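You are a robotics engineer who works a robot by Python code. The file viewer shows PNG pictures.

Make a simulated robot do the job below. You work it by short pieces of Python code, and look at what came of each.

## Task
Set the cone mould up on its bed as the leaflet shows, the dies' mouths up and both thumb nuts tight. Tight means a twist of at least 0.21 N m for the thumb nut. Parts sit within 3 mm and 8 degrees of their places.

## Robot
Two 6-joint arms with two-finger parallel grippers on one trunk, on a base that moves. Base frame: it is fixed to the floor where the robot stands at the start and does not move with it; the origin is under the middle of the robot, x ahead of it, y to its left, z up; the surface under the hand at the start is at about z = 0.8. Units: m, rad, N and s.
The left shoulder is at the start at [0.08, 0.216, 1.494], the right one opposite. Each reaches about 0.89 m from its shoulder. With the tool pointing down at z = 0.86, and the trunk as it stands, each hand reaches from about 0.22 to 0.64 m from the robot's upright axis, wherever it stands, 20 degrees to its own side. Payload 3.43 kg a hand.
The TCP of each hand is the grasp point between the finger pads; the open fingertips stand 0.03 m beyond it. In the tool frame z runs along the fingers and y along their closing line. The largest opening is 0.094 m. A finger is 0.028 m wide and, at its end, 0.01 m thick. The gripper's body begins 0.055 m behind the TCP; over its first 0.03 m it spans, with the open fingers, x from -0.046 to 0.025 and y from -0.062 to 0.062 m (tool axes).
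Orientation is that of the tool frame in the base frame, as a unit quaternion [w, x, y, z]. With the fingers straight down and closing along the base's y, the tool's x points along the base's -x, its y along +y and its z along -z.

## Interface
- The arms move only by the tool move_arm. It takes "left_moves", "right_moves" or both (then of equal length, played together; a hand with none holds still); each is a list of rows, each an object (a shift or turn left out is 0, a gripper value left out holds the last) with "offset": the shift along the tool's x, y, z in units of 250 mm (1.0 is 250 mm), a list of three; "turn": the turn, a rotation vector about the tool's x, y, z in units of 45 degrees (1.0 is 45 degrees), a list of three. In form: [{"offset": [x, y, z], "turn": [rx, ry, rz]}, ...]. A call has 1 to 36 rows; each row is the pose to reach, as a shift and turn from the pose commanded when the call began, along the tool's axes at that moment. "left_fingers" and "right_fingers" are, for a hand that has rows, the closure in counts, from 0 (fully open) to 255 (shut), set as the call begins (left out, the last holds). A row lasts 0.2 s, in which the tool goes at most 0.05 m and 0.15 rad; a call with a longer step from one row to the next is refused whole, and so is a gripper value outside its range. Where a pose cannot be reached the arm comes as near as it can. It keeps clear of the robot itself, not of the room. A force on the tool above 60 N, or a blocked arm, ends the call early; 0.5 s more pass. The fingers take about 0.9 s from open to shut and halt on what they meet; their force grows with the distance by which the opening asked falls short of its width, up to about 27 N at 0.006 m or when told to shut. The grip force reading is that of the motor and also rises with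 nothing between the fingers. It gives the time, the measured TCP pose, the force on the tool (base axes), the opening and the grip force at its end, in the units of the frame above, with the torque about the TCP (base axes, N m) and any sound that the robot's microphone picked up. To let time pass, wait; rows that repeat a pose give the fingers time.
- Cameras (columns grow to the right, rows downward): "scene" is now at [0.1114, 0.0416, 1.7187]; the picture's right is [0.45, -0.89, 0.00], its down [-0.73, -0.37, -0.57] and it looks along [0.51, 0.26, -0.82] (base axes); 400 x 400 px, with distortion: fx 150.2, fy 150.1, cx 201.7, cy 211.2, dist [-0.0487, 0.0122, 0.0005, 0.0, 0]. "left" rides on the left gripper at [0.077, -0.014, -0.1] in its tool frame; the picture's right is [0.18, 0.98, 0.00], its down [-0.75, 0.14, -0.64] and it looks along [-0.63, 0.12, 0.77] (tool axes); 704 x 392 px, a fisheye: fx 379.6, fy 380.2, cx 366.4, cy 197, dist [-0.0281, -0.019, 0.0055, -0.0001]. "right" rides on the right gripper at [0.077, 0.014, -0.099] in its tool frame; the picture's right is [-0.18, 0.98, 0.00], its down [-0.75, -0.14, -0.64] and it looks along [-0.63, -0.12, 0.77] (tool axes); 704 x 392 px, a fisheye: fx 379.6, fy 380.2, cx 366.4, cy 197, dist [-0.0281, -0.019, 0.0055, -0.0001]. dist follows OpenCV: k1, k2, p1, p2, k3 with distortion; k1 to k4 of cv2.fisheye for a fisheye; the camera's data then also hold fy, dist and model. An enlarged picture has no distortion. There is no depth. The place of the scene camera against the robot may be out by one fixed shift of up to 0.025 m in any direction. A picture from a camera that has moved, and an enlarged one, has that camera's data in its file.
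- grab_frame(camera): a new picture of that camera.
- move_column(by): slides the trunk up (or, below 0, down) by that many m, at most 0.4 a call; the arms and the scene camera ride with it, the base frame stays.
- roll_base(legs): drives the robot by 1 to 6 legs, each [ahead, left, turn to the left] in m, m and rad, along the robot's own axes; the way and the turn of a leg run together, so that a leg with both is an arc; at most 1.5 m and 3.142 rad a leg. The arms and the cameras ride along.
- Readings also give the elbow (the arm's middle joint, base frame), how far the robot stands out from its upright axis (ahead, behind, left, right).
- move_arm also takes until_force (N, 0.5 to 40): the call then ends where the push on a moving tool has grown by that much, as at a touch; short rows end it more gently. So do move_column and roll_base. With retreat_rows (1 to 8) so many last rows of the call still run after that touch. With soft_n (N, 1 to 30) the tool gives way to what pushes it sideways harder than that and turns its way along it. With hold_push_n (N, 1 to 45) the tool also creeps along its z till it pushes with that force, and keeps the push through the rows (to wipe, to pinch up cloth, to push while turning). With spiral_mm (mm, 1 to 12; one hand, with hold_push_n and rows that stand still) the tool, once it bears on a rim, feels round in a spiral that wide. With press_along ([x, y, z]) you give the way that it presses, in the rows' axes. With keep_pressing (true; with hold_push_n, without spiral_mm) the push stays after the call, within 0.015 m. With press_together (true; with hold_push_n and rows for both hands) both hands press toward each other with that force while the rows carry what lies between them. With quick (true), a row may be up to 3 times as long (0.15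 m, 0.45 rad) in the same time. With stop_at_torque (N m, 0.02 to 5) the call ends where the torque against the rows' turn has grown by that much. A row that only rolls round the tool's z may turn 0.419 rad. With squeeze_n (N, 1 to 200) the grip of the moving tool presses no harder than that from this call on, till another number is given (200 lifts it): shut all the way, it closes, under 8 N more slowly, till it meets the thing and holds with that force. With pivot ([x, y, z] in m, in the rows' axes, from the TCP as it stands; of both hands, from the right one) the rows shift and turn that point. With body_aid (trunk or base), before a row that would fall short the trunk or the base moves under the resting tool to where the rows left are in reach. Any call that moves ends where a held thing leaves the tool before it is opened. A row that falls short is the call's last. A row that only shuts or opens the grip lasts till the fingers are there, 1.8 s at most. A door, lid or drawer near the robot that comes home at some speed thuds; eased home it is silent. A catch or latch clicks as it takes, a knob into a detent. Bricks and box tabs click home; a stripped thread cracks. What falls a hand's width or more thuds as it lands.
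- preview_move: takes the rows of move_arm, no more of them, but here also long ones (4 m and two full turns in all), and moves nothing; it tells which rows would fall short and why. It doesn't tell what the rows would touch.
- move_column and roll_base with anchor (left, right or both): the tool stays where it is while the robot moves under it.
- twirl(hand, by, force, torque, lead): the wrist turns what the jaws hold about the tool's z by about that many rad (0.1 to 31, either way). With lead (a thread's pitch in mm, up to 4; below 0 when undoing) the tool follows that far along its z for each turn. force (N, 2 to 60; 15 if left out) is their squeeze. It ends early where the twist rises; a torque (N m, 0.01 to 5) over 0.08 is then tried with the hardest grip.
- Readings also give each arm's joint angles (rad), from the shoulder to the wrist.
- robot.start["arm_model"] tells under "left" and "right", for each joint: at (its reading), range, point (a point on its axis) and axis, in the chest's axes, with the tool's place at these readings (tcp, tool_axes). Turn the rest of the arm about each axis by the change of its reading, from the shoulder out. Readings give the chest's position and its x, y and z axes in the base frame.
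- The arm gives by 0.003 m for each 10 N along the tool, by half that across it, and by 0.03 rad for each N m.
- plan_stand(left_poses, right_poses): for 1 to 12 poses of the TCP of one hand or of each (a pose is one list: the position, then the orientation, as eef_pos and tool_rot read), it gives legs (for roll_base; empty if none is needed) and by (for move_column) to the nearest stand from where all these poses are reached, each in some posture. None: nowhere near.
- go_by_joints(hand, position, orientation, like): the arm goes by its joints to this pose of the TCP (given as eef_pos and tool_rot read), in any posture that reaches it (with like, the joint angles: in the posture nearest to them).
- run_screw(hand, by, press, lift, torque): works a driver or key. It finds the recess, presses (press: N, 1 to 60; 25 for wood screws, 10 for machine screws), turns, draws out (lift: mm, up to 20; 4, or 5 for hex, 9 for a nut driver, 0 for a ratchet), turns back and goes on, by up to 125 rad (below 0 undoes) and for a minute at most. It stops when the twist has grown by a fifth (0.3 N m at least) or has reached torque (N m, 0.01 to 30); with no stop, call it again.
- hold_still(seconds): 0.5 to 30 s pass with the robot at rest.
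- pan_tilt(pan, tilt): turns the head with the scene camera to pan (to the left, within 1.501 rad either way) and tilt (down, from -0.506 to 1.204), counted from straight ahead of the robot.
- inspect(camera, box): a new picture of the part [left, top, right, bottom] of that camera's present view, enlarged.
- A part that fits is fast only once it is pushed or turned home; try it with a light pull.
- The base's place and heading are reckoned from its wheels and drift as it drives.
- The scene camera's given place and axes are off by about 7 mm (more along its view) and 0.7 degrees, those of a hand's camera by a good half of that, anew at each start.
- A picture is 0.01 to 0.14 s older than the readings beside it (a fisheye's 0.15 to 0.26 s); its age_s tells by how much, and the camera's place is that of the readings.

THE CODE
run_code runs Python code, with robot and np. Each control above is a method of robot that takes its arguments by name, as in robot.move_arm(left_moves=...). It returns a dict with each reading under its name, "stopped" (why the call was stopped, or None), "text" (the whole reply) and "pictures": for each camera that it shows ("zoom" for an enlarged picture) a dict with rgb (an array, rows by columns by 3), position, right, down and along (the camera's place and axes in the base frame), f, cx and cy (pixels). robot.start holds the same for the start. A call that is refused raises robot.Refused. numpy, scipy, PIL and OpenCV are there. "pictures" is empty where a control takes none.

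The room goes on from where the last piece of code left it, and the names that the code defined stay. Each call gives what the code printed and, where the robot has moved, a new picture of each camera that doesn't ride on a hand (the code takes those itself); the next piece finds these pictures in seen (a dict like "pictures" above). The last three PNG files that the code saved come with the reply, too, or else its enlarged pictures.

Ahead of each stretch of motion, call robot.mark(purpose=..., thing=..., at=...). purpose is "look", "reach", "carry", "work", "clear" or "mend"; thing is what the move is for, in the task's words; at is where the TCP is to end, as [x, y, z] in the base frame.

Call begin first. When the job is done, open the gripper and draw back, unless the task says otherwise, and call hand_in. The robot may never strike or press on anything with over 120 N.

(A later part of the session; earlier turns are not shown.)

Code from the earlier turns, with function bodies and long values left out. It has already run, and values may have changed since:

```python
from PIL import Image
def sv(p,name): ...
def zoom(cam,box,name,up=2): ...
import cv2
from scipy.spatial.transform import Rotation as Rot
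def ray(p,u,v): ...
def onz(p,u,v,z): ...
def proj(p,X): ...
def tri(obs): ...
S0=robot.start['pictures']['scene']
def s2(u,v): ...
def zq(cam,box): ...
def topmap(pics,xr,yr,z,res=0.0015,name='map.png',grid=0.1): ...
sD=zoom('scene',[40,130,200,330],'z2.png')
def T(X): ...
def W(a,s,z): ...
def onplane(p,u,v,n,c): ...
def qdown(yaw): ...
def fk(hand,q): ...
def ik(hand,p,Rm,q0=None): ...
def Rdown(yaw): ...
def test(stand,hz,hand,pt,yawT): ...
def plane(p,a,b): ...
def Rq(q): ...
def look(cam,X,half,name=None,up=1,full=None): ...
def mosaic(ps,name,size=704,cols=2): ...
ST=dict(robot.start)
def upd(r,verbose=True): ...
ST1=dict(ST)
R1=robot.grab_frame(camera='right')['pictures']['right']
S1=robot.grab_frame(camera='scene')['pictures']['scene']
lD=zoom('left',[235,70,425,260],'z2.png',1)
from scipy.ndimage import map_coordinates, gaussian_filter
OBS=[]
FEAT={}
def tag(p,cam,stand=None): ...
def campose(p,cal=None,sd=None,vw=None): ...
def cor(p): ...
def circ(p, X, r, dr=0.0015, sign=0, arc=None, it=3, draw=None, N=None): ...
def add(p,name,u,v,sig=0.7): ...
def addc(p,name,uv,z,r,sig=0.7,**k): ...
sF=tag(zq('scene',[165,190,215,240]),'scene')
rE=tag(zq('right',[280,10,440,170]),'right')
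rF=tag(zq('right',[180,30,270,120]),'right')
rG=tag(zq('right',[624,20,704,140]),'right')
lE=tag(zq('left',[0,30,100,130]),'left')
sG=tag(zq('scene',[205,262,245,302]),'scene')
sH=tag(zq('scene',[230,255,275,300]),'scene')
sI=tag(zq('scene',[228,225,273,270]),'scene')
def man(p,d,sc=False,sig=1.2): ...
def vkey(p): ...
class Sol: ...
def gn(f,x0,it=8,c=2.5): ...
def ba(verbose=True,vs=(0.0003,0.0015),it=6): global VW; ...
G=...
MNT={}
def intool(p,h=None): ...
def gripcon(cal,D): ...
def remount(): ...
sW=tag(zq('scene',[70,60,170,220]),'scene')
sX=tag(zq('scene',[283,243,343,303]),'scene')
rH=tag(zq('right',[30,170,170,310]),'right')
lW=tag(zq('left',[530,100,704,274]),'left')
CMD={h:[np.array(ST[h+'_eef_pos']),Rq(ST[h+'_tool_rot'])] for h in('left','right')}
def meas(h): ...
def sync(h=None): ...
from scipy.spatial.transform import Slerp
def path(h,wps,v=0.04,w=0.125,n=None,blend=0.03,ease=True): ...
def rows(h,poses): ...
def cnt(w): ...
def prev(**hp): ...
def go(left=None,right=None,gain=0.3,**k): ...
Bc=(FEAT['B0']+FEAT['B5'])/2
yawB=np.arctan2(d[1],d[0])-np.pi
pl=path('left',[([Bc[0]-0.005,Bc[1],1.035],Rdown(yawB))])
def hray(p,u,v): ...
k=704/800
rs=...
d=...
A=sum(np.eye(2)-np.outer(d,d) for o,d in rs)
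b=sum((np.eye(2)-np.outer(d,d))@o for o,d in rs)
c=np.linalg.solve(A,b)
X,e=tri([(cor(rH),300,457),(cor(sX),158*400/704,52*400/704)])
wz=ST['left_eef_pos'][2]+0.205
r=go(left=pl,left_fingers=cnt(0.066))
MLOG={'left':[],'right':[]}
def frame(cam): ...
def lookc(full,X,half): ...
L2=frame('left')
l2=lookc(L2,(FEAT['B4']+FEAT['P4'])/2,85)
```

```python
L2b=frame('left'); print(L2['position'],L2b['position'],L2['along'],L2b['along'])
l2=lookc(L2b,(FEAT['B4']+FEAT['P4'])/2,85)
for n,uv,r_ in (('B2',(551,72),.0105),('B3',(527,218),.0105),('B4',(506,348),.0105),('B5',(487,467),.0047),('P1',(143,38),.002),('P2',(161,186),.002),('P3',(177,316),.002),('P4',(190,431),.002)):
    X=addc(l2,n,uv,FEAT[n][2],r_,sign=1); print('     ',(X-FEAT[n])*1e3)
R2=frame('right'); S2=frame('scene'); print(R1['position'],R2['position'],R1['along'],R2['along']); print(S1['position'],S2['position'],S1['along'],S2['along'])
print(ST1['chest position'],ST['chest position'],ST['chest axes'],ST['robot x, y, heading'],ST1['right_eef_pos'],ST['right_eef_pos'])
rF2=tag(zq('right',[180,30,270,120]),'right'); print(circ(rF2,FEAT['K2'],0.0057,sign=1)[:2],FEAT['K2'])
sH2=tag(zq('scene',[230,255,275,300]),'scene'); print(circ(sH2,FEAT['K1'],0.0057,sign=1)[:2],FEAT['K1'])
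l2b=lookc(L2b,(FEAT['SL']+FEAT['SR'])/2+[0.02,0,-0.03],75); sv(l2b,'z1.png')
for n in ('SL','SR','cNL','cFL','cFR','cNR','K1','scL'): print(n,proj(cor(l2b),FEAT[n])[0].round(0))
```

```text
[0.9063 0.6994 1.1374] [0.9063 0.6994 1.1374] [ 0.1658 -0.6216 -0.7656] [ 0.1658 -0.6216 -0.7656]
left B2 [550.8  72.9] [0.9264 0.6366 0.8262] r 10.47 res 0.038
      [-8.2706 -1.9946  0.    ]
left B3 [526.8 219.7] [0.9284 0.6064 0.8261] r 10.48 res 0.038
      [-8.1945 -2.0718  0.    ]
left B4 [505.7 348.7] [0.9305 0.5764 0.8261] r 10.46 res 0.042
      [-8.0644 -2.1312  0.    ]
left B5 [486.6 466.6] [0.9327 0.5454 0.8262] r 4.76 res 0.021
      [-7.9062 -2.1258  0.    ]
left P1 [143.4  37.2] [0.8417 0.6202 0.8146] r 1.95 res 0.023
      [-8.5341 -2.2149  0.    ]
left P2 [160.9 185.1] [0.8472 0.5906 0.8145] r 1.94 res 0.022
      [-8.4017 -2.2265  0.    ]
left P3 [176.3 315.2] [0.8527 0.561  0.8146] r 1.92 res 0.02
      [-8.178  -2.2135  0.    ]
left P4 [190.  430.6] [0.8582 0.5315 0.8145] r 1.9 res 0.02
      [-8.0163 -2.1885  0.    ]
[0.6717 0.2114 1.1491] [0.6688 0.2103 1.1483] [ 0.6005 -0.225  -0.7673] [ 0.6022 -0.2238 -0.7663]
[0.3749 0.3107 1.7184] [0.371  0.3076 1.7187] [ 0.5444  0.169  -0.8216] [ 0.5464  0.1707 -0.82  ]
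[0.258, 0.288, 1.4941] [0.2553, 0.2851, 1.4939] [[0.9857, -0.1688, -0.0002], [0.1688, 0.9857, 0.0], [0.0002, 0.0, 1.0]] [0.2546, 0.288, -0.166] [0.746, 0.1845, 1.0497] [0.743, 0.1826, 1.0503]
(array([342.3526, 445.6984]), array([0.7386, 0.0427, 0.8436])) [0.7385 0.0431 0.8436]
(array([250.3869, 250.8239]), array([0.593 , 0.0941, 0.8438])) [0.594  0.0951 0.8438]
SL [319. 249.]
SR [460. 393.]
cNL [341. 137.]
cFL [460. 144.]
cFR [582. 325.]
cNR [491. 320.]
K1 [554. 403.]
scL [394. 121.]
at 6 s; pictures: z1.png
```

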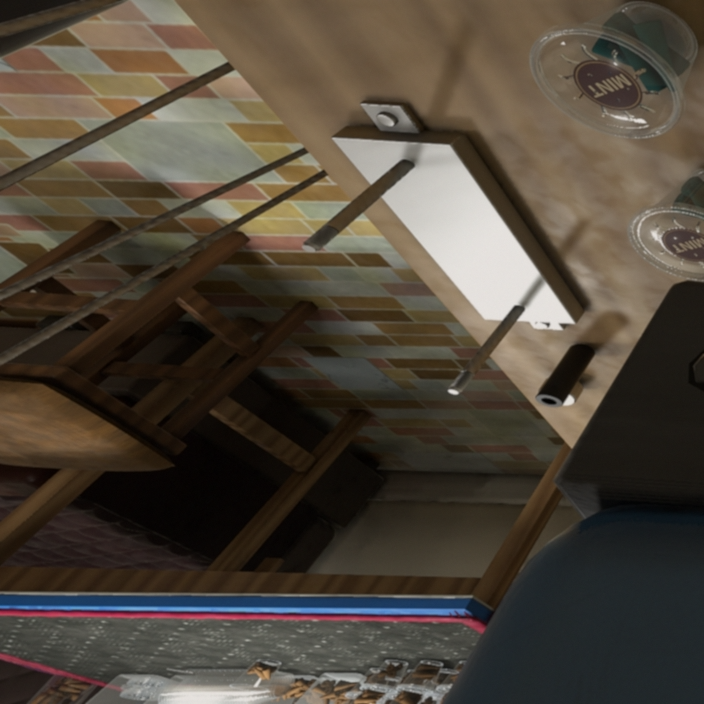

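```python
man(l2b,dict(SL=(312,247),SR=(454,391),cNL=(333,136),cFL=(451,143),cFR=(576,323),cNR=(485,319),K1=(549,400),scL=(386,120)),sig=1.2)
addc(rF2,'K2',None,0,0.0057,sign=1);addc(sH2,'K1',None,0,0.0057,sign=1);addc(sH2,'G1',None,0,0.007,sign=1)
rG2=tag(zq('right',[624,40,704,120]),'right')
for n,r_ in (('P4',.002),('P3',.002),('P2',.002),('B4',.0105),('B3',.0105)): addc(rG2,n,None,0,r_,sign=1,dr=0.003)
ba(vs=(0.0007,0.002))
```

```text
right K2 [342.4 445.7] [0.7386 0.0427 0.8436] r 5.96 res 0.241
scene K1 [250.4 250.8] [0.593  0.0941 0.8438] r 5.63 res 0.02
scene G1 [146.2  82.8] [0.6744 0.1678 0.8437] r 6.79 res 0.02
right P4 [391.  290.6] [0.8659 0.5341 0.8145] r 2.9 res 0.312
right P3 [526.5 235.8] [0.8624 0.5637 0.8146] r 3.41 res 0.319
right P2 [671.2 169.9] [0.8569 0.5926 0.8145] r 3.56 res 0.485
right B4 [506.6 496.7] [0.9406 0.5777 0.8261] r 7.38 res 0.456
right B3 [643.6 450.7] [0.9376 0.6098 0.8261] r 9.24 res 0.531
cost 131.6 n 395 195
left [ 0.8 -6.9 -2.5  1.7 -7.4 10.1] +- [0.2 0.7 1.3 1.8 1.5 1.5]
right [ 5.7  1.6 -9.9 -2.9 -1.3 -1.6] +- [0.3 0.7 1.3 2.3 1.7 1.4]
scene [-16.2  -3.   19.9  -0.5 -15.4   5.3] +- [2.6 2.  1.9 2.3 2.7 2.2]
{0: array([ 0.0024,  0.0042, -0.0042])}
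  view left 1 [-2.  -0.4  0.8 -1.8  2.6  0.8]
  view scene 0 [-0.5 -0.5  0.5 -0.9  0.5 -0.8]
  view scene 1 [ 0.5  0.3 -0.5  0.4 -0.1  0.5]
  view right 1 [-0.4  0.1  0.4  0.4 -0.  -0.3]
  view left 0 [-0.2 -0.2 -0.6  0.4  1.1 -0.1]
  view right 0 [ 0.7  0.7 -0.7 -1.2 -1.4 -1.4]
  view left -1 [-0. -0.  0. -0. -0.  0.]
  view right -1 [ 0. -0. -0.  0. -0.  0.]
  view left 1 [ 2.  -0.1  0.2 -2.4 -1.7 -0.7]
  outlier right 1 P4 [-1.9  7.2]
  outlier right 1 B4 [ 4.7 -3.8]
  outlier right 1 B3 [-4.7  2.4]
  view right 1 [-0.2  0.  -0.   1.3  1.4  2. ]
  view scene 1 [ 0.1  0.1 -0.   0.8 -0.5  0.4]
B0 [0.9239 0.6989 0.8333] [0.9 0.8 1.5] T [1.0266 0.5368 0.8333]
B1 [0.9261 0.6682 0.8333] [0.9 0.7 1.5] T [1.0236 0.5062 0.8333]
B2 [0.9281 0.6386 0.8333] [0.8 0.7 1.4] T [1.0208 0.4766 0.8333]
B3 [0.9299 0.6089 0.8335] [0.8 0.7 1.4] T [1.0177 0.447  0.8335]
B4 [0.9324 0.5788 0.8331] [0.8 0.6 1.4] T [1.0151 0.417  0.8331]
B5 [0.9343 0.5482 0.8332] [0.8 0.7 1.4] T [1.0119 0.3864 0.8332]
G1 [0.6722 0.1709 0.8485] [1.  0.9 1.6] T [0.6912 0.0576 0.8485]
K1 [0.5914 0.0974 0.8486] [1.  1.  1.6] T [ 0.5993 -0.0015  0.8486]
K2 [0.7353 0.0458 0.8484] [1.  1.  1.6] T [ 0.7328 -0.0762  0.8484]
N0 [0.7742 0.221  0.8557] [1.6 0.7 4. ] T [0.8    0.0902 0.8557]
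N1 [0.7846 0.1828 0.8557] [1.8 0.9 4. ] T [0.804  0.0508 0.8557]
N2 [0.7951 0.1447 0.8557] [1.9 1.2 4.1] T [0.808  0.0115 0.8557]
N3 [0.8061 0.1069 0.8557] [2.  1.5 4. ] T [ 0.8127 -0.0277  0.8557]
P0 [0.8391 0.6527 0.8217] [0.8 0.7 1.4] T [0.9353 0.5053 0.8217]
P1 [0.8444 0.6224 0.8217] [0.8 0.6 1.4] T [0.9356 0.4745 0.8217]
P2 [0.8499 0.593  0.8215] [0.8 0.6 1.4] T [0.9361 0.4446 0.8215]
P3 [0.8552 0.5637 0.8216] [0.8 0.6 1.4] T [0.9365 0.4148 0.8216]
P4 [0.8604 0.5345 0.8217] [0.8 0.6 1.4] T [0.9368 0.3851 0.8217]
P5 [0.8661 0.504  0.8215] [0.8 0.6 1.4] T [0.9374 0.3542 0.8215]
SL [0.5466 0.3182 0.8822] [0.9 0.8 1.5] T [0.5916 0.2237 0.8822]
SR [0.5688 0.1686 0.8821] [0.9 0.9 1.5] T [0.5888 0.0724 0.8821]
cFL [0.5771 0.3416 0.8122] [0.9 0.8 1.5] T [0.6256 0.2416 0.8122]
cFR [0.605  0.1555 0.8122] [1.  0.9 1.6] T [0.6223 0.0536 0.8122]
cNL [0.5098 0.3316 0.812 ] [0.9 0.9 1.6] T [0.5575 0.2429 0.812 ]
cNR [0.5376 0.1455 0.8122] [1.  1.  1.6] T [0.5543 0.0547 0.8122]
cup [0.7958 0.4512 0.8073] [0.8 0.7 1.6] T [0.8594 0.3137 0.8073]
g0 [ 0.0253 -0.039  -0.0645] [0.6 0.5 1.1] T [ 0.0185 -0.0426 -0.0645]
g1 [ 0.0253 -0.0214 -0.0645] [0.6 0.3 1.1] T [ 0.0215 -0.0253 -0.0645]
g2 [ 0.0254  0.0214 -0.0644] [0.6 0.3 1.1] T [ 0.0286  0.0169 -0.0644]
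g3 [ 0.0254  0.0391 -0.0644] [0.6 0.5 1.1] T [ 0.0315  0.0343 -0.0644]
scL [0.5415 0.349  0.808 ] [0.9 0.8 1.6] T [0.5917 0.2549 0.808 ]
scR [0.5728 0.138  0.808 ] [1.  0.9 1.6] T [0.5877 0.0416 0.808 ]
t0 [ 0.0139 -0.048   0.0304] [0.2 0.4 1. ] T [ 0.0058 -0.0496  0.0304]
t1 [-0.0138 -0.048   0.0305] [0.3 0.4 1. ] T [-0.0216 -0.045   0.0305]
t2 [0.0141 0.0479 0.0304] [0.3 0.4 0.9] T [0.0218 0.0449 0.0304]
t3 [-0.014   0.048   0.0304] [0.3 0.4 1. ] T [-0.0059  0.0496  0.0304]
at 6 s; pictures: 095_zoom.png
```

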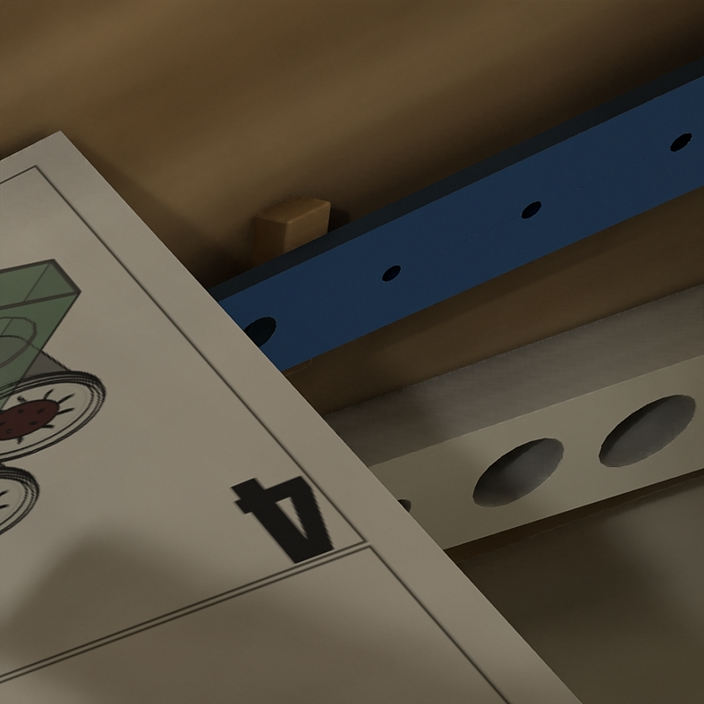

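```python
def coarse(p,X,r,rng=0.008,sign=1):
    q=cor(p); res=min(0.00025,r/8); n=int((rng+r*1.4)/res); a=np.arange(-n,n+1)*res
    XX,YY=np.meshgrid(a,a,indexing='ij'); uv=proj(q,np.stack([X[0]+XX,X[1]+YY,np.full_like(XX,X[2])],-1).reshape(-1,3)).astype(np.float32).reshape(XX.shape+(2,))
    I=cv2.remap(p['rgb'],uv[...,0],uv[...,1],cv2.INTER_LINEAR,borderMode=cv2.BORDER_REPLICATE).astype(np.float32).sum(2)
    I=np.log(gaussian_filter(I,1.0)+30); gx,gy=np.gradient(I); m=np.hypot(gx,gy); k=1/(m+0.02); gx*=k; gy*=k
    m=int(r*1.4/res); b=np.arange(-m,m+1)*res; A,B=np.meshgrid(b,b,indexing='ij'); D=np.hypot(A,B)+1e-9; w=np.exp(-((D-r)/max(0.06*r,res))**2/2)
    sc=sign*(cv2.matchTemplate(gx.astype(np.float32),(w*A/D).astype(np.float32),cv2.TM_CCORR)+cv2.matchTemplate(gy.astype(np.float32),(w*B/D).astype(np.float32),cv2.TM_CCORR))
    i,j=np.unravel_index(sc.argmax(),sc.shape); return np.array([X[0]+a[i+m],X[1]+a[j+m],X[2]])
RAD={**{'B%d'%i:0.0104 for i in range(1,5)},**{'P%d'%i:0.0019 for i in range(1,5)},'B0':.0047,'B5':.0047,'P0':.0047,'P5':.0047,'K1':.0057,'K2':.0057,'G1':.0068}
def find(p,X,r,rng=0.008,sign=1,**k):
    if 'dbg' not in p: p['dbg']=p['rgb'].copy()
    X0=coarse(p,np.array(X,float),r,rng,sign); return circ(p,X0,r,dr=0.001,sign=sign,draw=p['dbg'],**k)
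def auto(p,names,sig=0.7,rng=0.008):
    for n in names:
        u=proj(cor(p),FEAT[n])[0]; h=p['rgb'].shape[0]
        if min(u)<8 or max(u)>h-8: continue
        w,X,rr,res=find(p,FEAT[n],RAD[n],rng); ok=res<0.1 and abs(rr-RAD[n])<0.0005
        print(p['cam'],n,'d mm',((X-FEAT[n])*1e3).round(1)[:2],'r',round(rr*1e3,2),'res',round(res,3),'' if ok else 'REJECT')
        OBS[:]=[o for o in OBS if not(o[0] is p and o[1]==n)]
        if ok: add(p,n,*w,sig)
auto(rF2,['K2']);auto(rG2,['P4','P3','P2','B4','B3'])
for p in (lD,sF,rE,rF,rG,lE,sG,sH,sI,G['left'][2],sW,sX,rH,lW): p['stand']=2
rE2=tag(zq('right',[280,10,440,170]),'right'); print('same picture?',np.abs(rE2['rgb'].astype(int)-rE['rgb']).mean(),cv2.phaseCorrelate(rE['rgb'].mean(2),rE2['rgb'].mean(2)))
sF2=tag(zq('scene',[170,200,215,245]),'scene'); auto(sF2,['P0','P1','P2','P3','P4','P5','B5','B4','B3'])
ba(vs=(0.0007,0.002))
```

```text
right K2 d mm [-3.7 -0.9] r 5.7 res 0.001 
right P4 d mm [-5.5 -2.8] r 1.98 res 0.019 
right P3 d mm [-5.7 -2.6] r 1.98 res 0.02 
right P2 d mm [-5.6 -2.4] r 1.97 res 0.021 
right B4 d mm [-5.9 -1.9] r 10.34 res 0.059 
right B3 d mm [-5.8 -2.7] r 10.32 res 0.058 
same picture? 10.990092464058195 ((-4.869257588517939, -7.027502065804185), 0.680220403239373)
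scene P0 d mm [1.8 6. ] r 4.09 res 0.227 REJECT
scene P1 d mm [-0.4 -0.8] r 1.7 res 0.023 
scene P2 d mm [-0.4 -0.7] r 1.67 res 0.04 
scene P3 d mm [-0.5 -0.9] r 1.74 res 0.04 
scene P4 d mm [-0.4 -1.1] r 1.75 res 0.022 
scene P5 d mm [-0.5 -1.1] r 4.47 res 0.06 
scene B5 d mm [-0.2 -0.8] r 4.56 res 0.04 
scene B4 d mm [-0.3 -0.5] r 10.26 res 0.03 
scene B3 d mm [-0.  -0.9] r 10.3 res 0.04 
cost 42.6 n 414 198
left [ 0.7 -7.  -0.1  1.4 -7.4 10.5] +- [0.2 0.7 1.3 1.8 1.5 1.5]
right [ 5.9  1.3 -7.3 -3.9 -3.3 -0.1] +- [0.3 0.7 1.4 2.2 1.7 1.4]
scene [-16.5  -2.9  20.8  -1.4 -13.8   6.1] +- [2.6 2.  1.8 2.2 2.7 2.1]
{0: array([-0.0019,  0.001 , -0.0024]), 2: array([-0.0038, -0.0037,  0.0031])}
  view left 2 [-0.9 -0.3  0.7 -1.4  1.6 -0.1]
  view scene 0 [-0.3 -0.4  0.4 -0.5 -0.1 -0.6]
  view scene 2 [ 0.9  0.5 -0.9  1.1 -1.7 -0.4]
  view right 2 [-0.  -0.2 -0.1  0.7 -0.5 -0.7]
  view left 0 [-0.1 -0.1 -0.7  0.8  1.1 -0.3]
  view right 0 [ 0.4  0.5 -0.6 -1.3 -0.7 -0.5]
  view left -1 [-0. -0.  0. -0. -0.  0.]
  view right -1 [ 0.  0. -0.  0.  0. -0.]
  view left 1 [ 0.6  0.2  0.  -1.1  0.4 -0.1]
  view scene 1 [-0.5 -0.1  0.4 -0.2  1.9  1.2]
  view right 1 [-0.  -0.1  0.7  0.4 -0.2  0. ]
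B0 [0.9223 0.6983 0.8299] [1.  0.9 1.5] T [1.0249 0.5365 0.8299]
B1 [0.9244 0.6674 0.8299] [0.9 0.9 1.5] T [1.0219 0.5057 0.8299]
B2 [0.9265 0.6376 0.8298] [0.9 0.9 1.5] T [1.019  0.4759 0.8298]
B3 [0.9285 0.6076 0.8299] [0.8 0.8 1.5] T [1.0161 0.446  0.8299]
B4 [0.9306 0.5777 0.8299] [0.8 0.8 1.5] T [1.0132 0.4162 0.8299]
B5 [0.9327 0.5468 0.8298] [0.8 0.9 1.5] T [1.0102 0.3854 0.8298]
G1 [0.6699 0.1685 0.8454] [1.1 1.1 1.6] T [0.6885 0.0556 0.8454]
K1 [0.5889 0.0948 0.8455] [1.1 1.3 1.6] T [ 0.5964 -0.0037  0.8455]
K2 [0.7333 0.0431 0.8454] [1.1 1.2 1.6] T [ 0.7303 -0.0785  0.8454]
N0 [0.7721 0.2187 0.8527] [1.7 1.  4.1] T [0.7976 0.0883 0.8527]
N1 [0.7826 0.1804 0.8527] [1.8 1.1 4.1] T [0.8016 0.0488 0.8527]
N2 [0.7931 0.1422 0.8527] [2.  1.4 4.1] T [0.8057 0.0093 0.8527]
N3 [0.8042 0.1043 0.8527] [2.1 1.7 4.1] T [ 0.8104 -0.0299  0.8527]
P0 [0.8369 0.6517 0.8181] [0.9 0.9 1.5] T [0.933  0.5047 0.8181]
P1 [0.8424 0.6213 0.8182] [0.8 0.8 1.5] T [0.9334 0.4737 0.8182]
P2 [0.8479 0.5918 0.8181] [0.8 0.8 1.5] T [0.9339 0.4437 0.8181]
P3 [0.8533 0.5623 0.8181] [0.8 0.8 1.5] T [0.9344 0.4137 0.8181]
P4 [0.8587 0.5328 0.818 ] [0.8 0.8 1.4] T [0.9349 0.3838 0.818 ]
P5 [0.8643 0.5024 0.818 ] [0.8 0.8 1.5] T [0.9354 0.3528 0.818 ]
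SL [0.5438 0.316  0.8794] [1.  1.1 1.5] T [0.5885 0.2219 0.8794]
SR [0.5661 0.1661 0.8793] [1.  1.2 1.5] T [0.5857 0.0704 0.8793]
cFL [0.5745 0.3395 0.809 ] [1.  1.1 1.6] T [0.6226 0.24   0.809 ]
cFR [0.6025 0.153  0.8091] [1.1 1.2 1.6] T [0.6195 0.0515 0.8091]
cNL [0.5069 0.3294 0.8089] [1.  1.1 1.6] T [0.5543 0.2412 0.8089]
cNR [0.5349 0.1429 0.8091] [1.1 1.2 1.6] T [0.5512 0.0526 0.8091]
cup [0.7938 0.4494 0.8039] [0.9 1.  1.6] T [0.8571 0.3122 0.8039]
g0 [ 0.0246 -0.0385 -0.063 ] [0.6 0.5 1.1] T [ 0.0179 -0.0421 -0.063 ]
g1 [ 0.0246 -0.0211 -0.063 ] [0.6 0.3 1.1] T [ 0.0208 -0.0249 -0.063 ]
g2 [ 0.0246  0.0211 -0.0629] [0.6 0.3 1.1] T [ 0.0278  0.0168 -0.0629]
g3 [ 0.0246  0.0386 -0.0629] [0.6 0.5 1.1] T [ 0.0307  0.034  -0.0629]
scL [0.5387 0.3469 0.8048] [1.  1.1 1.6] T [0.5886 0.2532 0.8048]
scR [0.5702 0.1354 0.8048] [1.1 1.2 1.6] T [0.5848 0.0395 0.8048]
t0 [ 0.0136 -0.0472  0.0301] [0.3 0.4 1. ] T [ 0.0057 -0.0488  0.0301]
t1 [-0.0136 -0.0472  0.0302] [0.3 0.4 1. ] T [-0.0212 -0.0443  0.0302]
t2 [0.0137 0.0471 0.0302] [0.3 0.4 0.9] T [0.0213 0.0442 0.0302]
t3 [-0.0138  0.0471  0.0301] [0.3 0.5 1. ] T [-0.0058  0.0487  0.0301]
at 6 s; pictures: 096_zoom.png, 097_zoom.png
```

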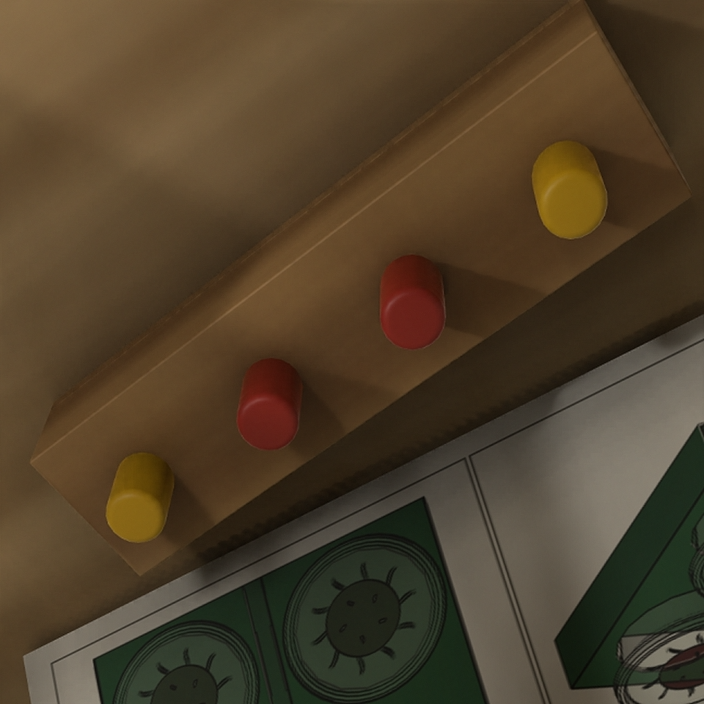

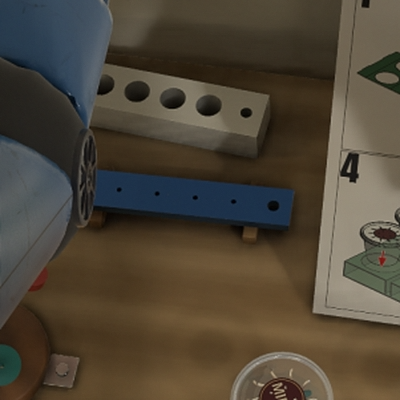

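```python
def column(by,**k):
    z0=ST['chest position'][2]; r=upd(robot.move_column(by=by,**k)); print('chest',r['chest position'],r['chest axes'][2]); sync(); return r
r=column(-0.115)
```

```text
t 7.5 stopped: None
  left [0.926, 0.6211, 0.9225] T [1.0158 0.4597 0.9225] F [0.6, -0.1, -0.8] M [0.01, 0.04, -0.03] open 0.0659 grip 0.1
  right [0.7431, 0.1816, 0.9349] T [0.7629 0.0565 0.9349] F [0.2, 0.5, 0.0] M [0.04, -0.01, 0.01] open 0.0942 grip 0.1
chest [0.2546, 0.2857, 1.3793] [0.0001, 0.0, 1.0]
at 8 s; pictures: scene
```

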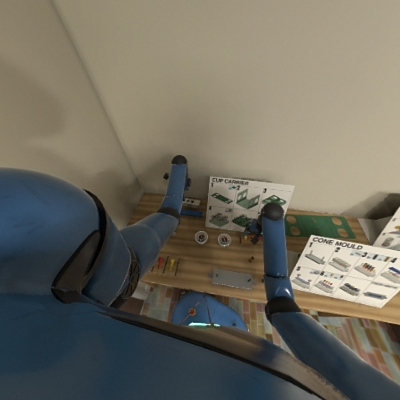

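```python
L3=frame('left');R3=frame('right'); Image.fromarray(np.hstack([L3['rgb'],R3['rgb']])).save('z1.png'); print(MLOG['left'][-1][0],MLOG['right'][-1][0])
l3=lookc(L3,FEAT['B3']+[-0.01,-0.005,0],105); auto(l3,['B1','B2','B3','B4','B5'])
l3b=lookc(L3,FEAT['P2'],60); auto(l3b,['P0','P1','P2'])
r3=lookc(R3,FEAT['K2'],50); auto(r3,['K2'])
r3b=lookc(R3,(FEAT['N1']+FEAT['N2'])/2,130)
mosaic([l3['dbg'],r3b],'z2.png')
for i in range(4): print(proj(cor(r3b),FEAT['N%d'%i]))
```

```text
[ 0.0791 -0.0128 -0.101 ] [ 0.0776  0.0149 -0.0997]
left B1 d mm [ 0.5 -0.2] r 10.53 res 0.066 
left B2 d mm [ 0.5 -0.5] r 10.48 res 0.04 
left B3 d mm [ 0.6 -0.6] r 10.47 res 0.039 
left B4 d mm [ 0.7 -0.8] r 10.46 res 0.042 
left B5 d mm [ 0.7 -0.9] r 4.76 res 0.021 
left P1 d mm [ 0.2 -0.6] r 1.99 res 0.018 
left P2 d mm [ 0.2 -0.6] r 1.99 res 0.02 
right K2 d mm [ 1.  -1.2] r 5.74 res 0.002 
[[568.5957 244.638 ]]
[[424.8779 331.0329]]
[[299.5866 406.6362]]
[[191.4447 474.3522]]
at 8 s; pictures: z1.png, z2.png
```

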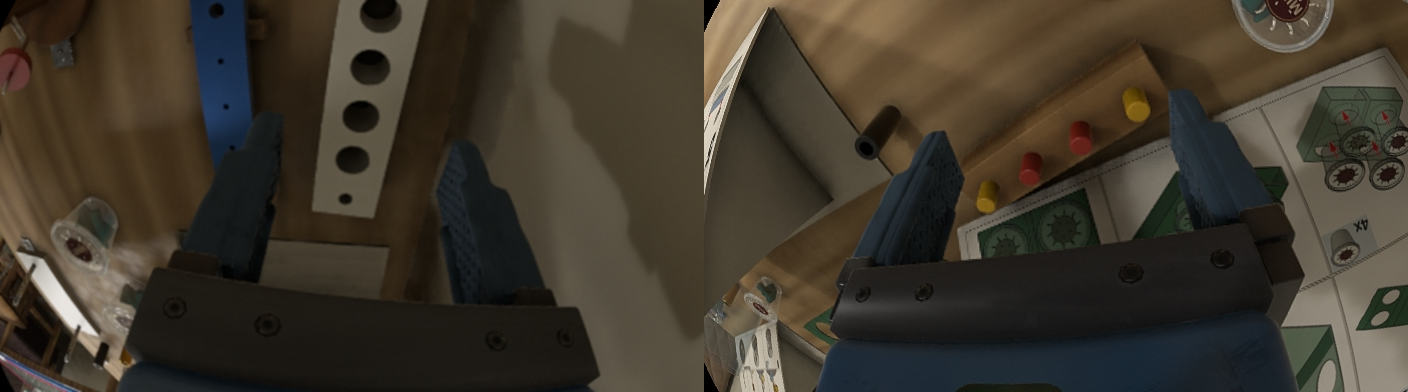

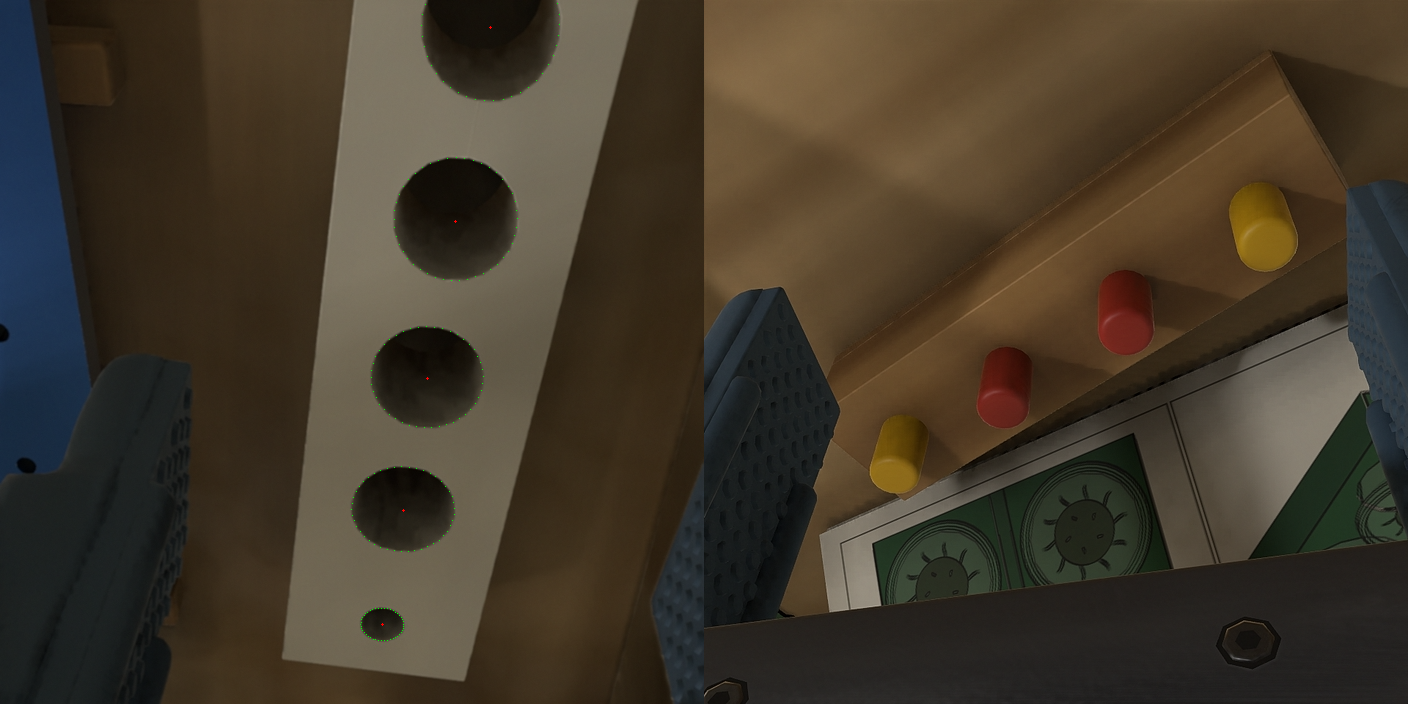

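```python
man(r3b,dict(N0=(567,245),N1=(422,333),N2=(298,407),N3=(191,473)),sig=2)
def camtool(p):
    t,Rm=MNT[p['cam']]; campose(p); R=p['_R']@Rm.T; return np.array(p['position'])-R@t,R
def fktool(h):
    p,R,_=fk(h,ST[h+'_joint angles']); C=np.array(ST['chest axes']).T; return np.array(ST['chest position'])+C@p,C@R
for h,p in (('left',L3),('right',R3)):
    for f in (camtool(p),fktool(h),meas(h)): print(h,f[0],Rot.from_matrix(f[1]@Rdown(0).T).as_rotvec())
print(camtool(L2b)[0],camtool(R2)[0])
ba(verbose=['B0','B5','SL','SR','N0','N3','K2'],vs=(0.0005,0.002))
CMD['left']=list(camtool(L3)); CMD['right']=list(camtool(R3))
Bc=(FEAT['B0']+FEAT['B5'])/2; d=FEAT['B0']-FEAT['B5']; yawB=np.arctan2(d[1],d[0])-np.pi; print(Bc,np.degrees(yawB))
pl=path('left',[([Bc[0],Bc[1],0.838],Rdown(yawB))],v=0.025); ok=prev(left=pl)
if 'every row is in reach' in ok:
    r=go(left=pl)
    L4=frame('left'); print(camtool(L4)[0]); sv(L4,'z1.png')
```

```text
left [0.9271 0.6238 0.9235] [ 0.0048 -0.0043 -1.501 ]
left [0.9265 0.6232 0.9237] [ 0.0036 -0.0049 -1.5009]
left [0.926  0.6211 0.9225] [ 0.0022 -0.0066 -1.5043]
right [0.7431 0.1824 0.9355] [-0.0007 -0.0016 -0.1709]
right [0.7427 0.1822 0.9358] [ 0.     -0.0003 -0.1696]
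right [0.7431 0.1816 0.9349] [ 0.      0.     -0.1683]
[0.9259 0.6239 1.0376] [0.7426 0.1834 1.0491]
cost 50.6 n 450 210
left [ 0.8 -7.1 -0.2  0.9 -7.6 10.8] +- [0.2 0.7 1.2 1.7 1.4 1.3]
right [ 5.8  1.2 -7.4 -4.7 -2.9  0.4] +- [0.3 0.7 1.2 2.1 1.5 1.2]
scene [-17.1  -2.3  20.9  -0.5 -13.1   6.1] +- [2.5 1.8 1.6 2.  2.6 2. ]
{0: array([-0.0015,  0.0006, -0.0016]), 2: array([-0.0033, -0.0043,  0.0038])}
B0 [0.9224 0.6981 0.8304] [0.7 0.7 1.3] T [1.0249 0.5363 0.8304]
B5 [0.9329 0.5468 0.8303] [0.5 0.6 1.3] T [1.0104 0.3853 0.8303]
K2 [0.7338 0.0433 0.8458] [0.8 0.8 1.4] T [ 0.7309 -0.0784  0.8458]
N0 [0.7736 0.2187 0.8498] [1.  0.6 2.1] T [0.7991 0.088  0.8498]
N3 [0.806  0.1033 0.8498] [1.2 1.  2.1] T [ 0.812  -0.0312  0.8498]
SL [0.544  0.316  0.8797] [0.7 0.8 1.3] T [0.5887 0.2219 0.8797]
SR [0.5664 0.1661 0.8796] [0.8 0.8 1.3] T [0.5861 0.0703 0.8796]
[0.9277 0.6224 0.8304] -86.00325558166054
every row is in reach
t 9.0 stopped: None chest z 1.3793 {"left joints allow a turn about the tool's z of": [1.222, -4.712]}
  left [0.9255 0.6223 0.8389] err mm [-2.2 -0.1  0.9] mrad [-3.  3. -2.] F [0.4, 0.0, 0.0] M [0.02, 0.02, 0.0] open 0.0659 grip 0.0
[0.9265 0.6244 0.8375]
at 9 s; pictures: scene, z1.png
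```

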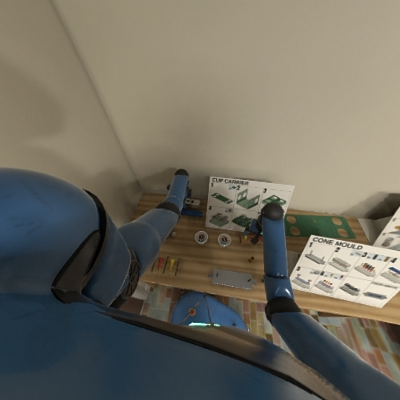

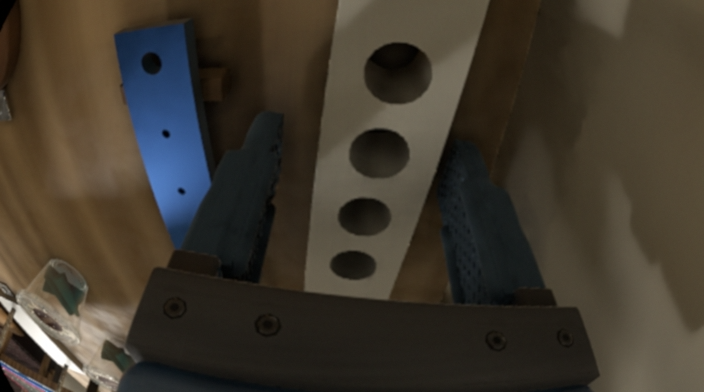

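```python
EST={}
def frame(cam):
    p=tag(robot.grab_frame(camera=cam)['pictures'][cam],cam)
    if cam!='scene':
        fs=[camtool(p),fktool(cam),meas(cam)]; w=np.array([0.4,0.35,0.25]); MLOG[cam].append(fs)
        EST[cam]=(sum(a*f[0] for a,f in zip(w,fs)),Rot.from_matrix(np.array([f[1] for f in fs])).mean(w).as_matrix())
        setpose(p)
    return p
def setpose(p):
    if p['cam']=='scene': return p
    t,R=EST[p['cam']]; m,Rm=MNT[p['cam']]; Rc=R@Rm; p.update(position=t+R@m,right=Rc[:,0],down=Rc[:,1],along=Rc[:,2],tool=(t,R)); p.pop('_R',None); return p
def lookc(full,X,half):
    u,v=proj(cor(full),np.array(X,float))[0]; h,w=full['rgb'].shape[:2]
    u=np.clip(u,half,w-half);v=np.clip(v,half,h-half)
    return setpose(tag(zq(full['cam'],[u-half,v-half,u+half,v+half]),full['cam']))
def hold(h,n=1): return [(CMD[h][0].copy(),CMD[h][1].copy())]*n
L4=frame('left'); print(EST['left'][0]); l4=lookc(L4,FEAT['B2'],130); auto(l4,['B1','B2','B3','B4'])
l4b=lookc(L4,FEAT['P1'],90); auto(l4b,['P0','P1','P2'])
r=go(left=hold('left'),left_fingers=255,gain=0)
if 0.036<r['left_opening']<0.046:
    robot.mark(purpose='carry',thing='die block of the cone mould',at=[0.555,0.241,0.848])
    r=column(0.115)
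```

```text
[0.9261 0.6235 0.8383]
left B1 d mm [0.6 0.2] r 9.97 res 0.041 
left B2 d mm [0.4 1.5] r 9.99 res 0.038 
left B3 d mm [0.3 2.8] r 9.96 res 0.04 
left B4 d mm [0.2 4.2] r 9.93 res 0.061 
left P0 d mm [4.1 0.9] r 4.47 res 0.02 
left P1 d mm [3.9 2.1] r 1.85 res 0.019 
left P2 d mm [3.6 3.3] r 1.83 res 0.02 
t 11.0 stopped: None chest z 1.3792 {'left_mean force': [0.02, 0.19, 0.79], 'right_mean force': [0.06, 0.04, -0.09], "left joints allow a turn about the tool's z of": [1.222, -4.712]}
  left [0.9266 0.6234 0.8385] err mm [-0.4  1.   0.2] mrad [-1.  1. -1.] F [0.8, 0.5, -0.3] M [-0.17, -0.05, -0.04] open 0.042 grip 26.9
t 12.9 stopped: None
  left [0.9267, 0.6237, 0.9531] T [1.0169 0.4622 0.9531] F [-0.2, 0.1, -2.6] M [0.03, 0.01, -0.02] open 0.042 grip 27.1
  right [0.7442, 0.1823, 1.0499] T [0.7641 0.057  1.0499] F [-0.3, 0.9, 0.1] M [0.01, 0.01, 0.0] open 0.0942 grip 0.0
chest [0.2554, 0.2859, 1.4944] [0.0009, 0.0003, 1.0]
at 13 s; pictures: scene, 111_zoom.png, 112_zoom.png
```

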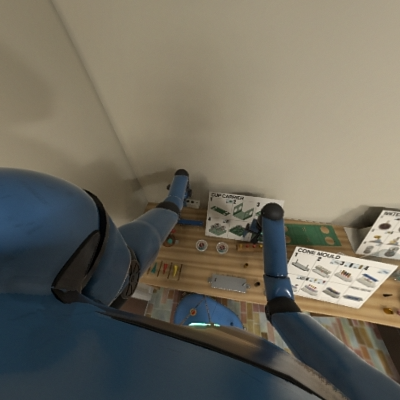

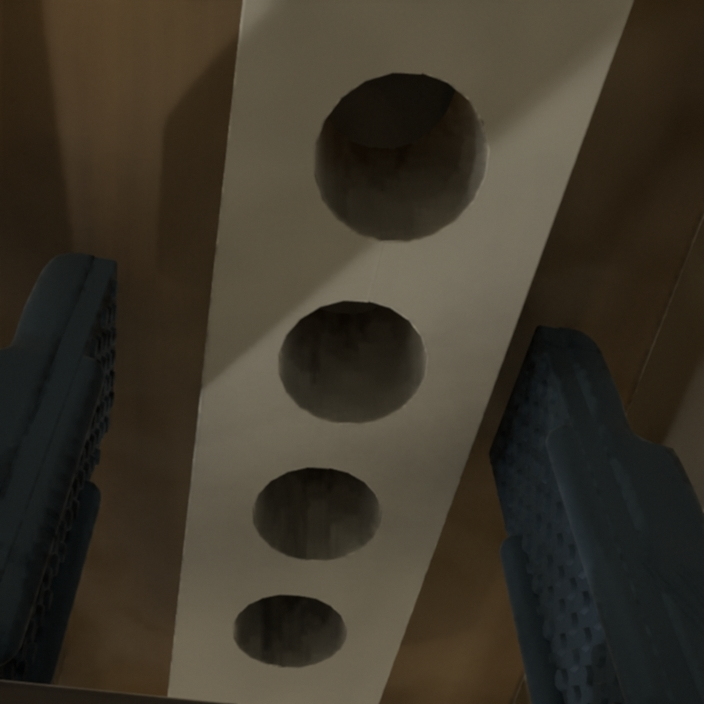

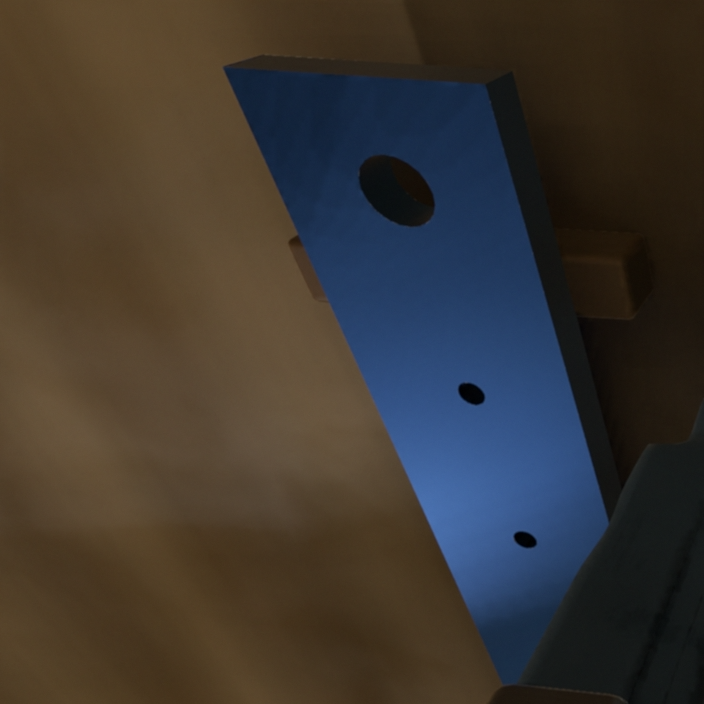

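```python
ba(verbose=['B0','B1','B2','B3','B4','B5','SL','SR'],vs=(0.0005,0.0015))
L5=frame('left'); t,R=EST['left']; print(t,Rot.from_matrix(R@Rdown(0).T).as_rotvec())
l5=lookc(L5,t+R@[0.015,0,0.008],130)
t4,R4=L4['tool']; obs=[]
for n in ['B1','B2','B3','B4']:
    w,X,rr,res=find(l5,t+R@(R4.T@(FEAT[n]-t4)),0.0104); print(n,R4.T@(FEAT[n]-t4),R.T@(X-t),rr,res); obs.append(w)
Image.fromarray(l5['dbg']).save('z1.png'); sv(L5,'z2.png')
```

```text
cost 90.6 n 470 216
left [ 0.8 -7.2 -0.9 -0.2 -8.  11.1] +- [0.2 0.7 1.2 1.4 1.2 1.2]
right [ 6.   1.1 -8.1 -5.8 -4.1  0.6] +- [0.3 0.7 1.2 1.9 1.4 1.1]
scene [-17.5  -2.4  20.2  -0.6 -12.6   6.2] +- [2.4 1.8 1.6 1.8 2.5 1.8]
{0: array([-0.0018,  0.0007, -0.0023]), 2: array([-0.0033, -0.004 ,  0.0032])}
B0 [0.923  0.698  0.8302] [0.6 0.6 1.3] T [1.0255 0.5361 0.8302]
B1 [0.9251 0.6672 0.8302] [0.4 0.6 1.2] T [1.0225 0.5054 0.8302]
B2 [0.9271 0.6373 0.8302] [0.4 0.6 1.2] T [1.0196 0.4755 0.8302]
B3 [0.9292 0.6073 0.8301] [0.4 0.6 1.2] T [1.0167 0.4456 0.8301]
B4 [0.9312 0.5774 0.8302] [0.4 0.5 1.2] T [1.0138 0.4158 0.8302]
B5 [0.9334 0.5464 0.8301] [0.4 0.6 1.2] T [1.0108 0.3849 0.8301]
SL [0.5438 0.3158 0.8798] [0.7 0.8 1.3] T [0.5885 0.2217 0.8798]
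SR [0.5661 0.1657 0.8798] [0.7 0.8 1.3] T [0.5857 0.07   0.8798]
[0.9275 0.6239 0.9521] [-0.0027 -0.0015 -1.5034]
B1 [0.0437 0.002  0.008 ] [ 0.044  -0.0001  0.008 ] 0.010405002904418773 0.06130867164885496
B2 [0.0137 0.0019 0.0081] [ 0.0141 -0.      0.0081] 0.01039834899613313 0.061304878992033546
B3 [-0.0163  0.002   0.0082] [-0.016  -0.      0.0082] 0.010458355120037349 0.05882424402129521
B4 [-0.0463  0.002   0.0083] [-0.046  -0.      0.0083] 0.010432506966287357 0.040672987973311946
at 13 s; pictures: z1.png, z2.png
```

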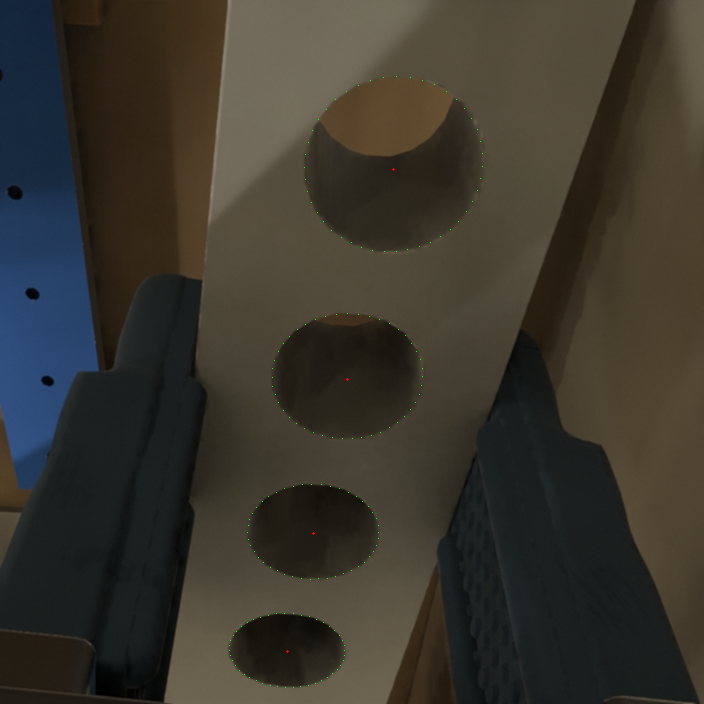

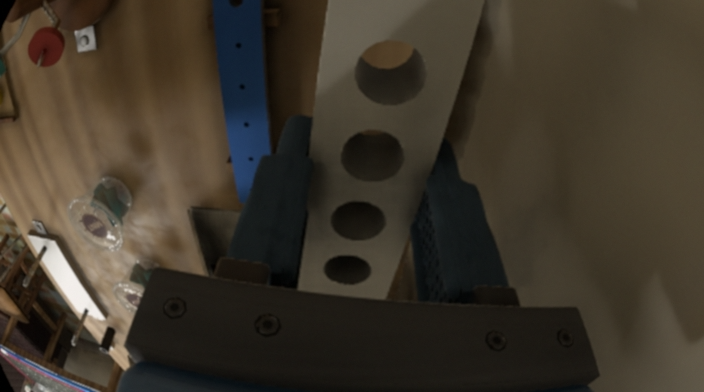

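```python
OBS[:]=[o for o in OBS if o[0] is not l4 and o[0] is not l4b]
ba(verbose=['SL','SR'],vs=(0.0005,0.0015))
frame('right'); CMD['left']=list(EST['left']); CMD['right']=list(EST['right'])
Sc=(FEAT['SL']+FEAT['SR'])/2; d=FEAT['SL']-FEAT['SR']; yawS=np.arctan2(d[1],d[0])-np.pi; AX=np.array([-np.cos(yawS),-np.sin(yawS),0]); print(Sc,np.degrees(yawS))
Rl=Rdown(yawS); tgt=Sc+0.001*AX; tgt[2]=0.926
pl=path('left',[(W(0.85,0.45,0.96),Rdown(yawS-0.05)),(tgt+[0.01,0.012,0.024],Rl),(tgt,Rl)],n=18,blend=0.035); pl+=[pl[-1]]*2
pr=path('right',[(W(0.597,-0.012,0.99),Rdown(yawS+np.pi))],n=18); pr+=[pr[-1]]*2
for a in pl[::2]: print(T(a[0]))
ok=prev(left=pl,right=pr)
if 'every row is in reach' in ok:
    r=go(left=pl,right=pr)
```

```text
cost 53.2 n 450 210
left [ 0.8 -7.1 -0.3  1.  -7.8 10.8] +- [0.2 0.7 1.2 1.5 1.3 1.3]
right [ 5.8  1.2 -7.5 -4.9 -2.8  0.5] +- [0.3 0.7 1.2 2.  1.4 1.1]
scene [-17.1  -2.4  20.8  -0.6 -13.3   6.1] +- [2.5 1.8 1.6 1.9 2.5 1.8]
{0: array([-0.0015,  0.0008, -0.0019]), 2: array([-0.0034, -0.0041,  0.0035])}
SL [0.544  0.3161 0.8798] [0.7 0.8 1.3] T [0.5887 0.222  0.8798]
SR [0.5664 0.1661 0.8797] [0.8 0.8 1.3] T [0.586  0.0704 0.8797]
[0.5552 0.2411 0.8797] -81.51345052799651
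[1.0087 0.4616 0.9525]
[0.9452 0.457  0.9555]
[0.8731 0.4509 0.9588]
[0.8174 0.412  0.9587]
[0.7701 0.3567 0.9568]
[0.7227 0.3015 0.9549]
[0.6753 0.2462 0.953 ]
[0.628  0.1909 0.9511]
[0.5916 0.1511 0.9322]
[0.5874 0.1472 0.926 ]
every row is in reach
t 17.2 stopped: None chest z 1.4942 {'left_mean force': [0.06, -0.1, -2.85], 'right_mean force': [0.04, 0.03, 0.37], "left joints allow a turn about the tool's z of": [2.443, -3.491], "right joints allow a turn about the tool's z of": [4.538, -1.222]}
  left [0.5537 0.2423 0.9268] err mm [-1.3  0.2  0.8] mrad [ 4.  5. -2.] F [-0.1, 0.4, -2.7] M [0.01, -0.02, 0.01] open 0.042 grip 27.2
  right [0.5895 0.0867 0.9899] err mm [-1.3  0.  -0.1] mrad [ 3. -3. -2.] F [-0.5, -0.4, 0.5] M [-0.01, -0.01, 0.01] open 0.0942 grip 0.1
at 17 s; pictures: scene
```

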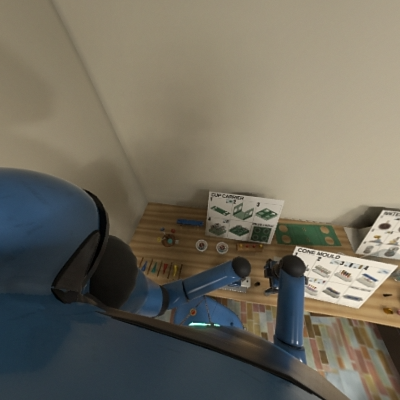

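```python
L6=frame('left');R6=frame('right');S6=frame('scene'); Image.fromarray(np.hstack([L6['rgb'],R6['rgb']])).save('z1.png')
print(EST['left'][0],EST['right'][0])
r6=lookc(R6,FEAT['SR']+[0,-0.01,-0.02],90); s6=lookc(S6,Sc,28); mosaic([r6,s6],'z2.png')
```

```text
[0.5541 0.2421 0.9266] [0.5898 0.0863 0.9904]
at 17 s; pictures: z1.png, z2.png
```

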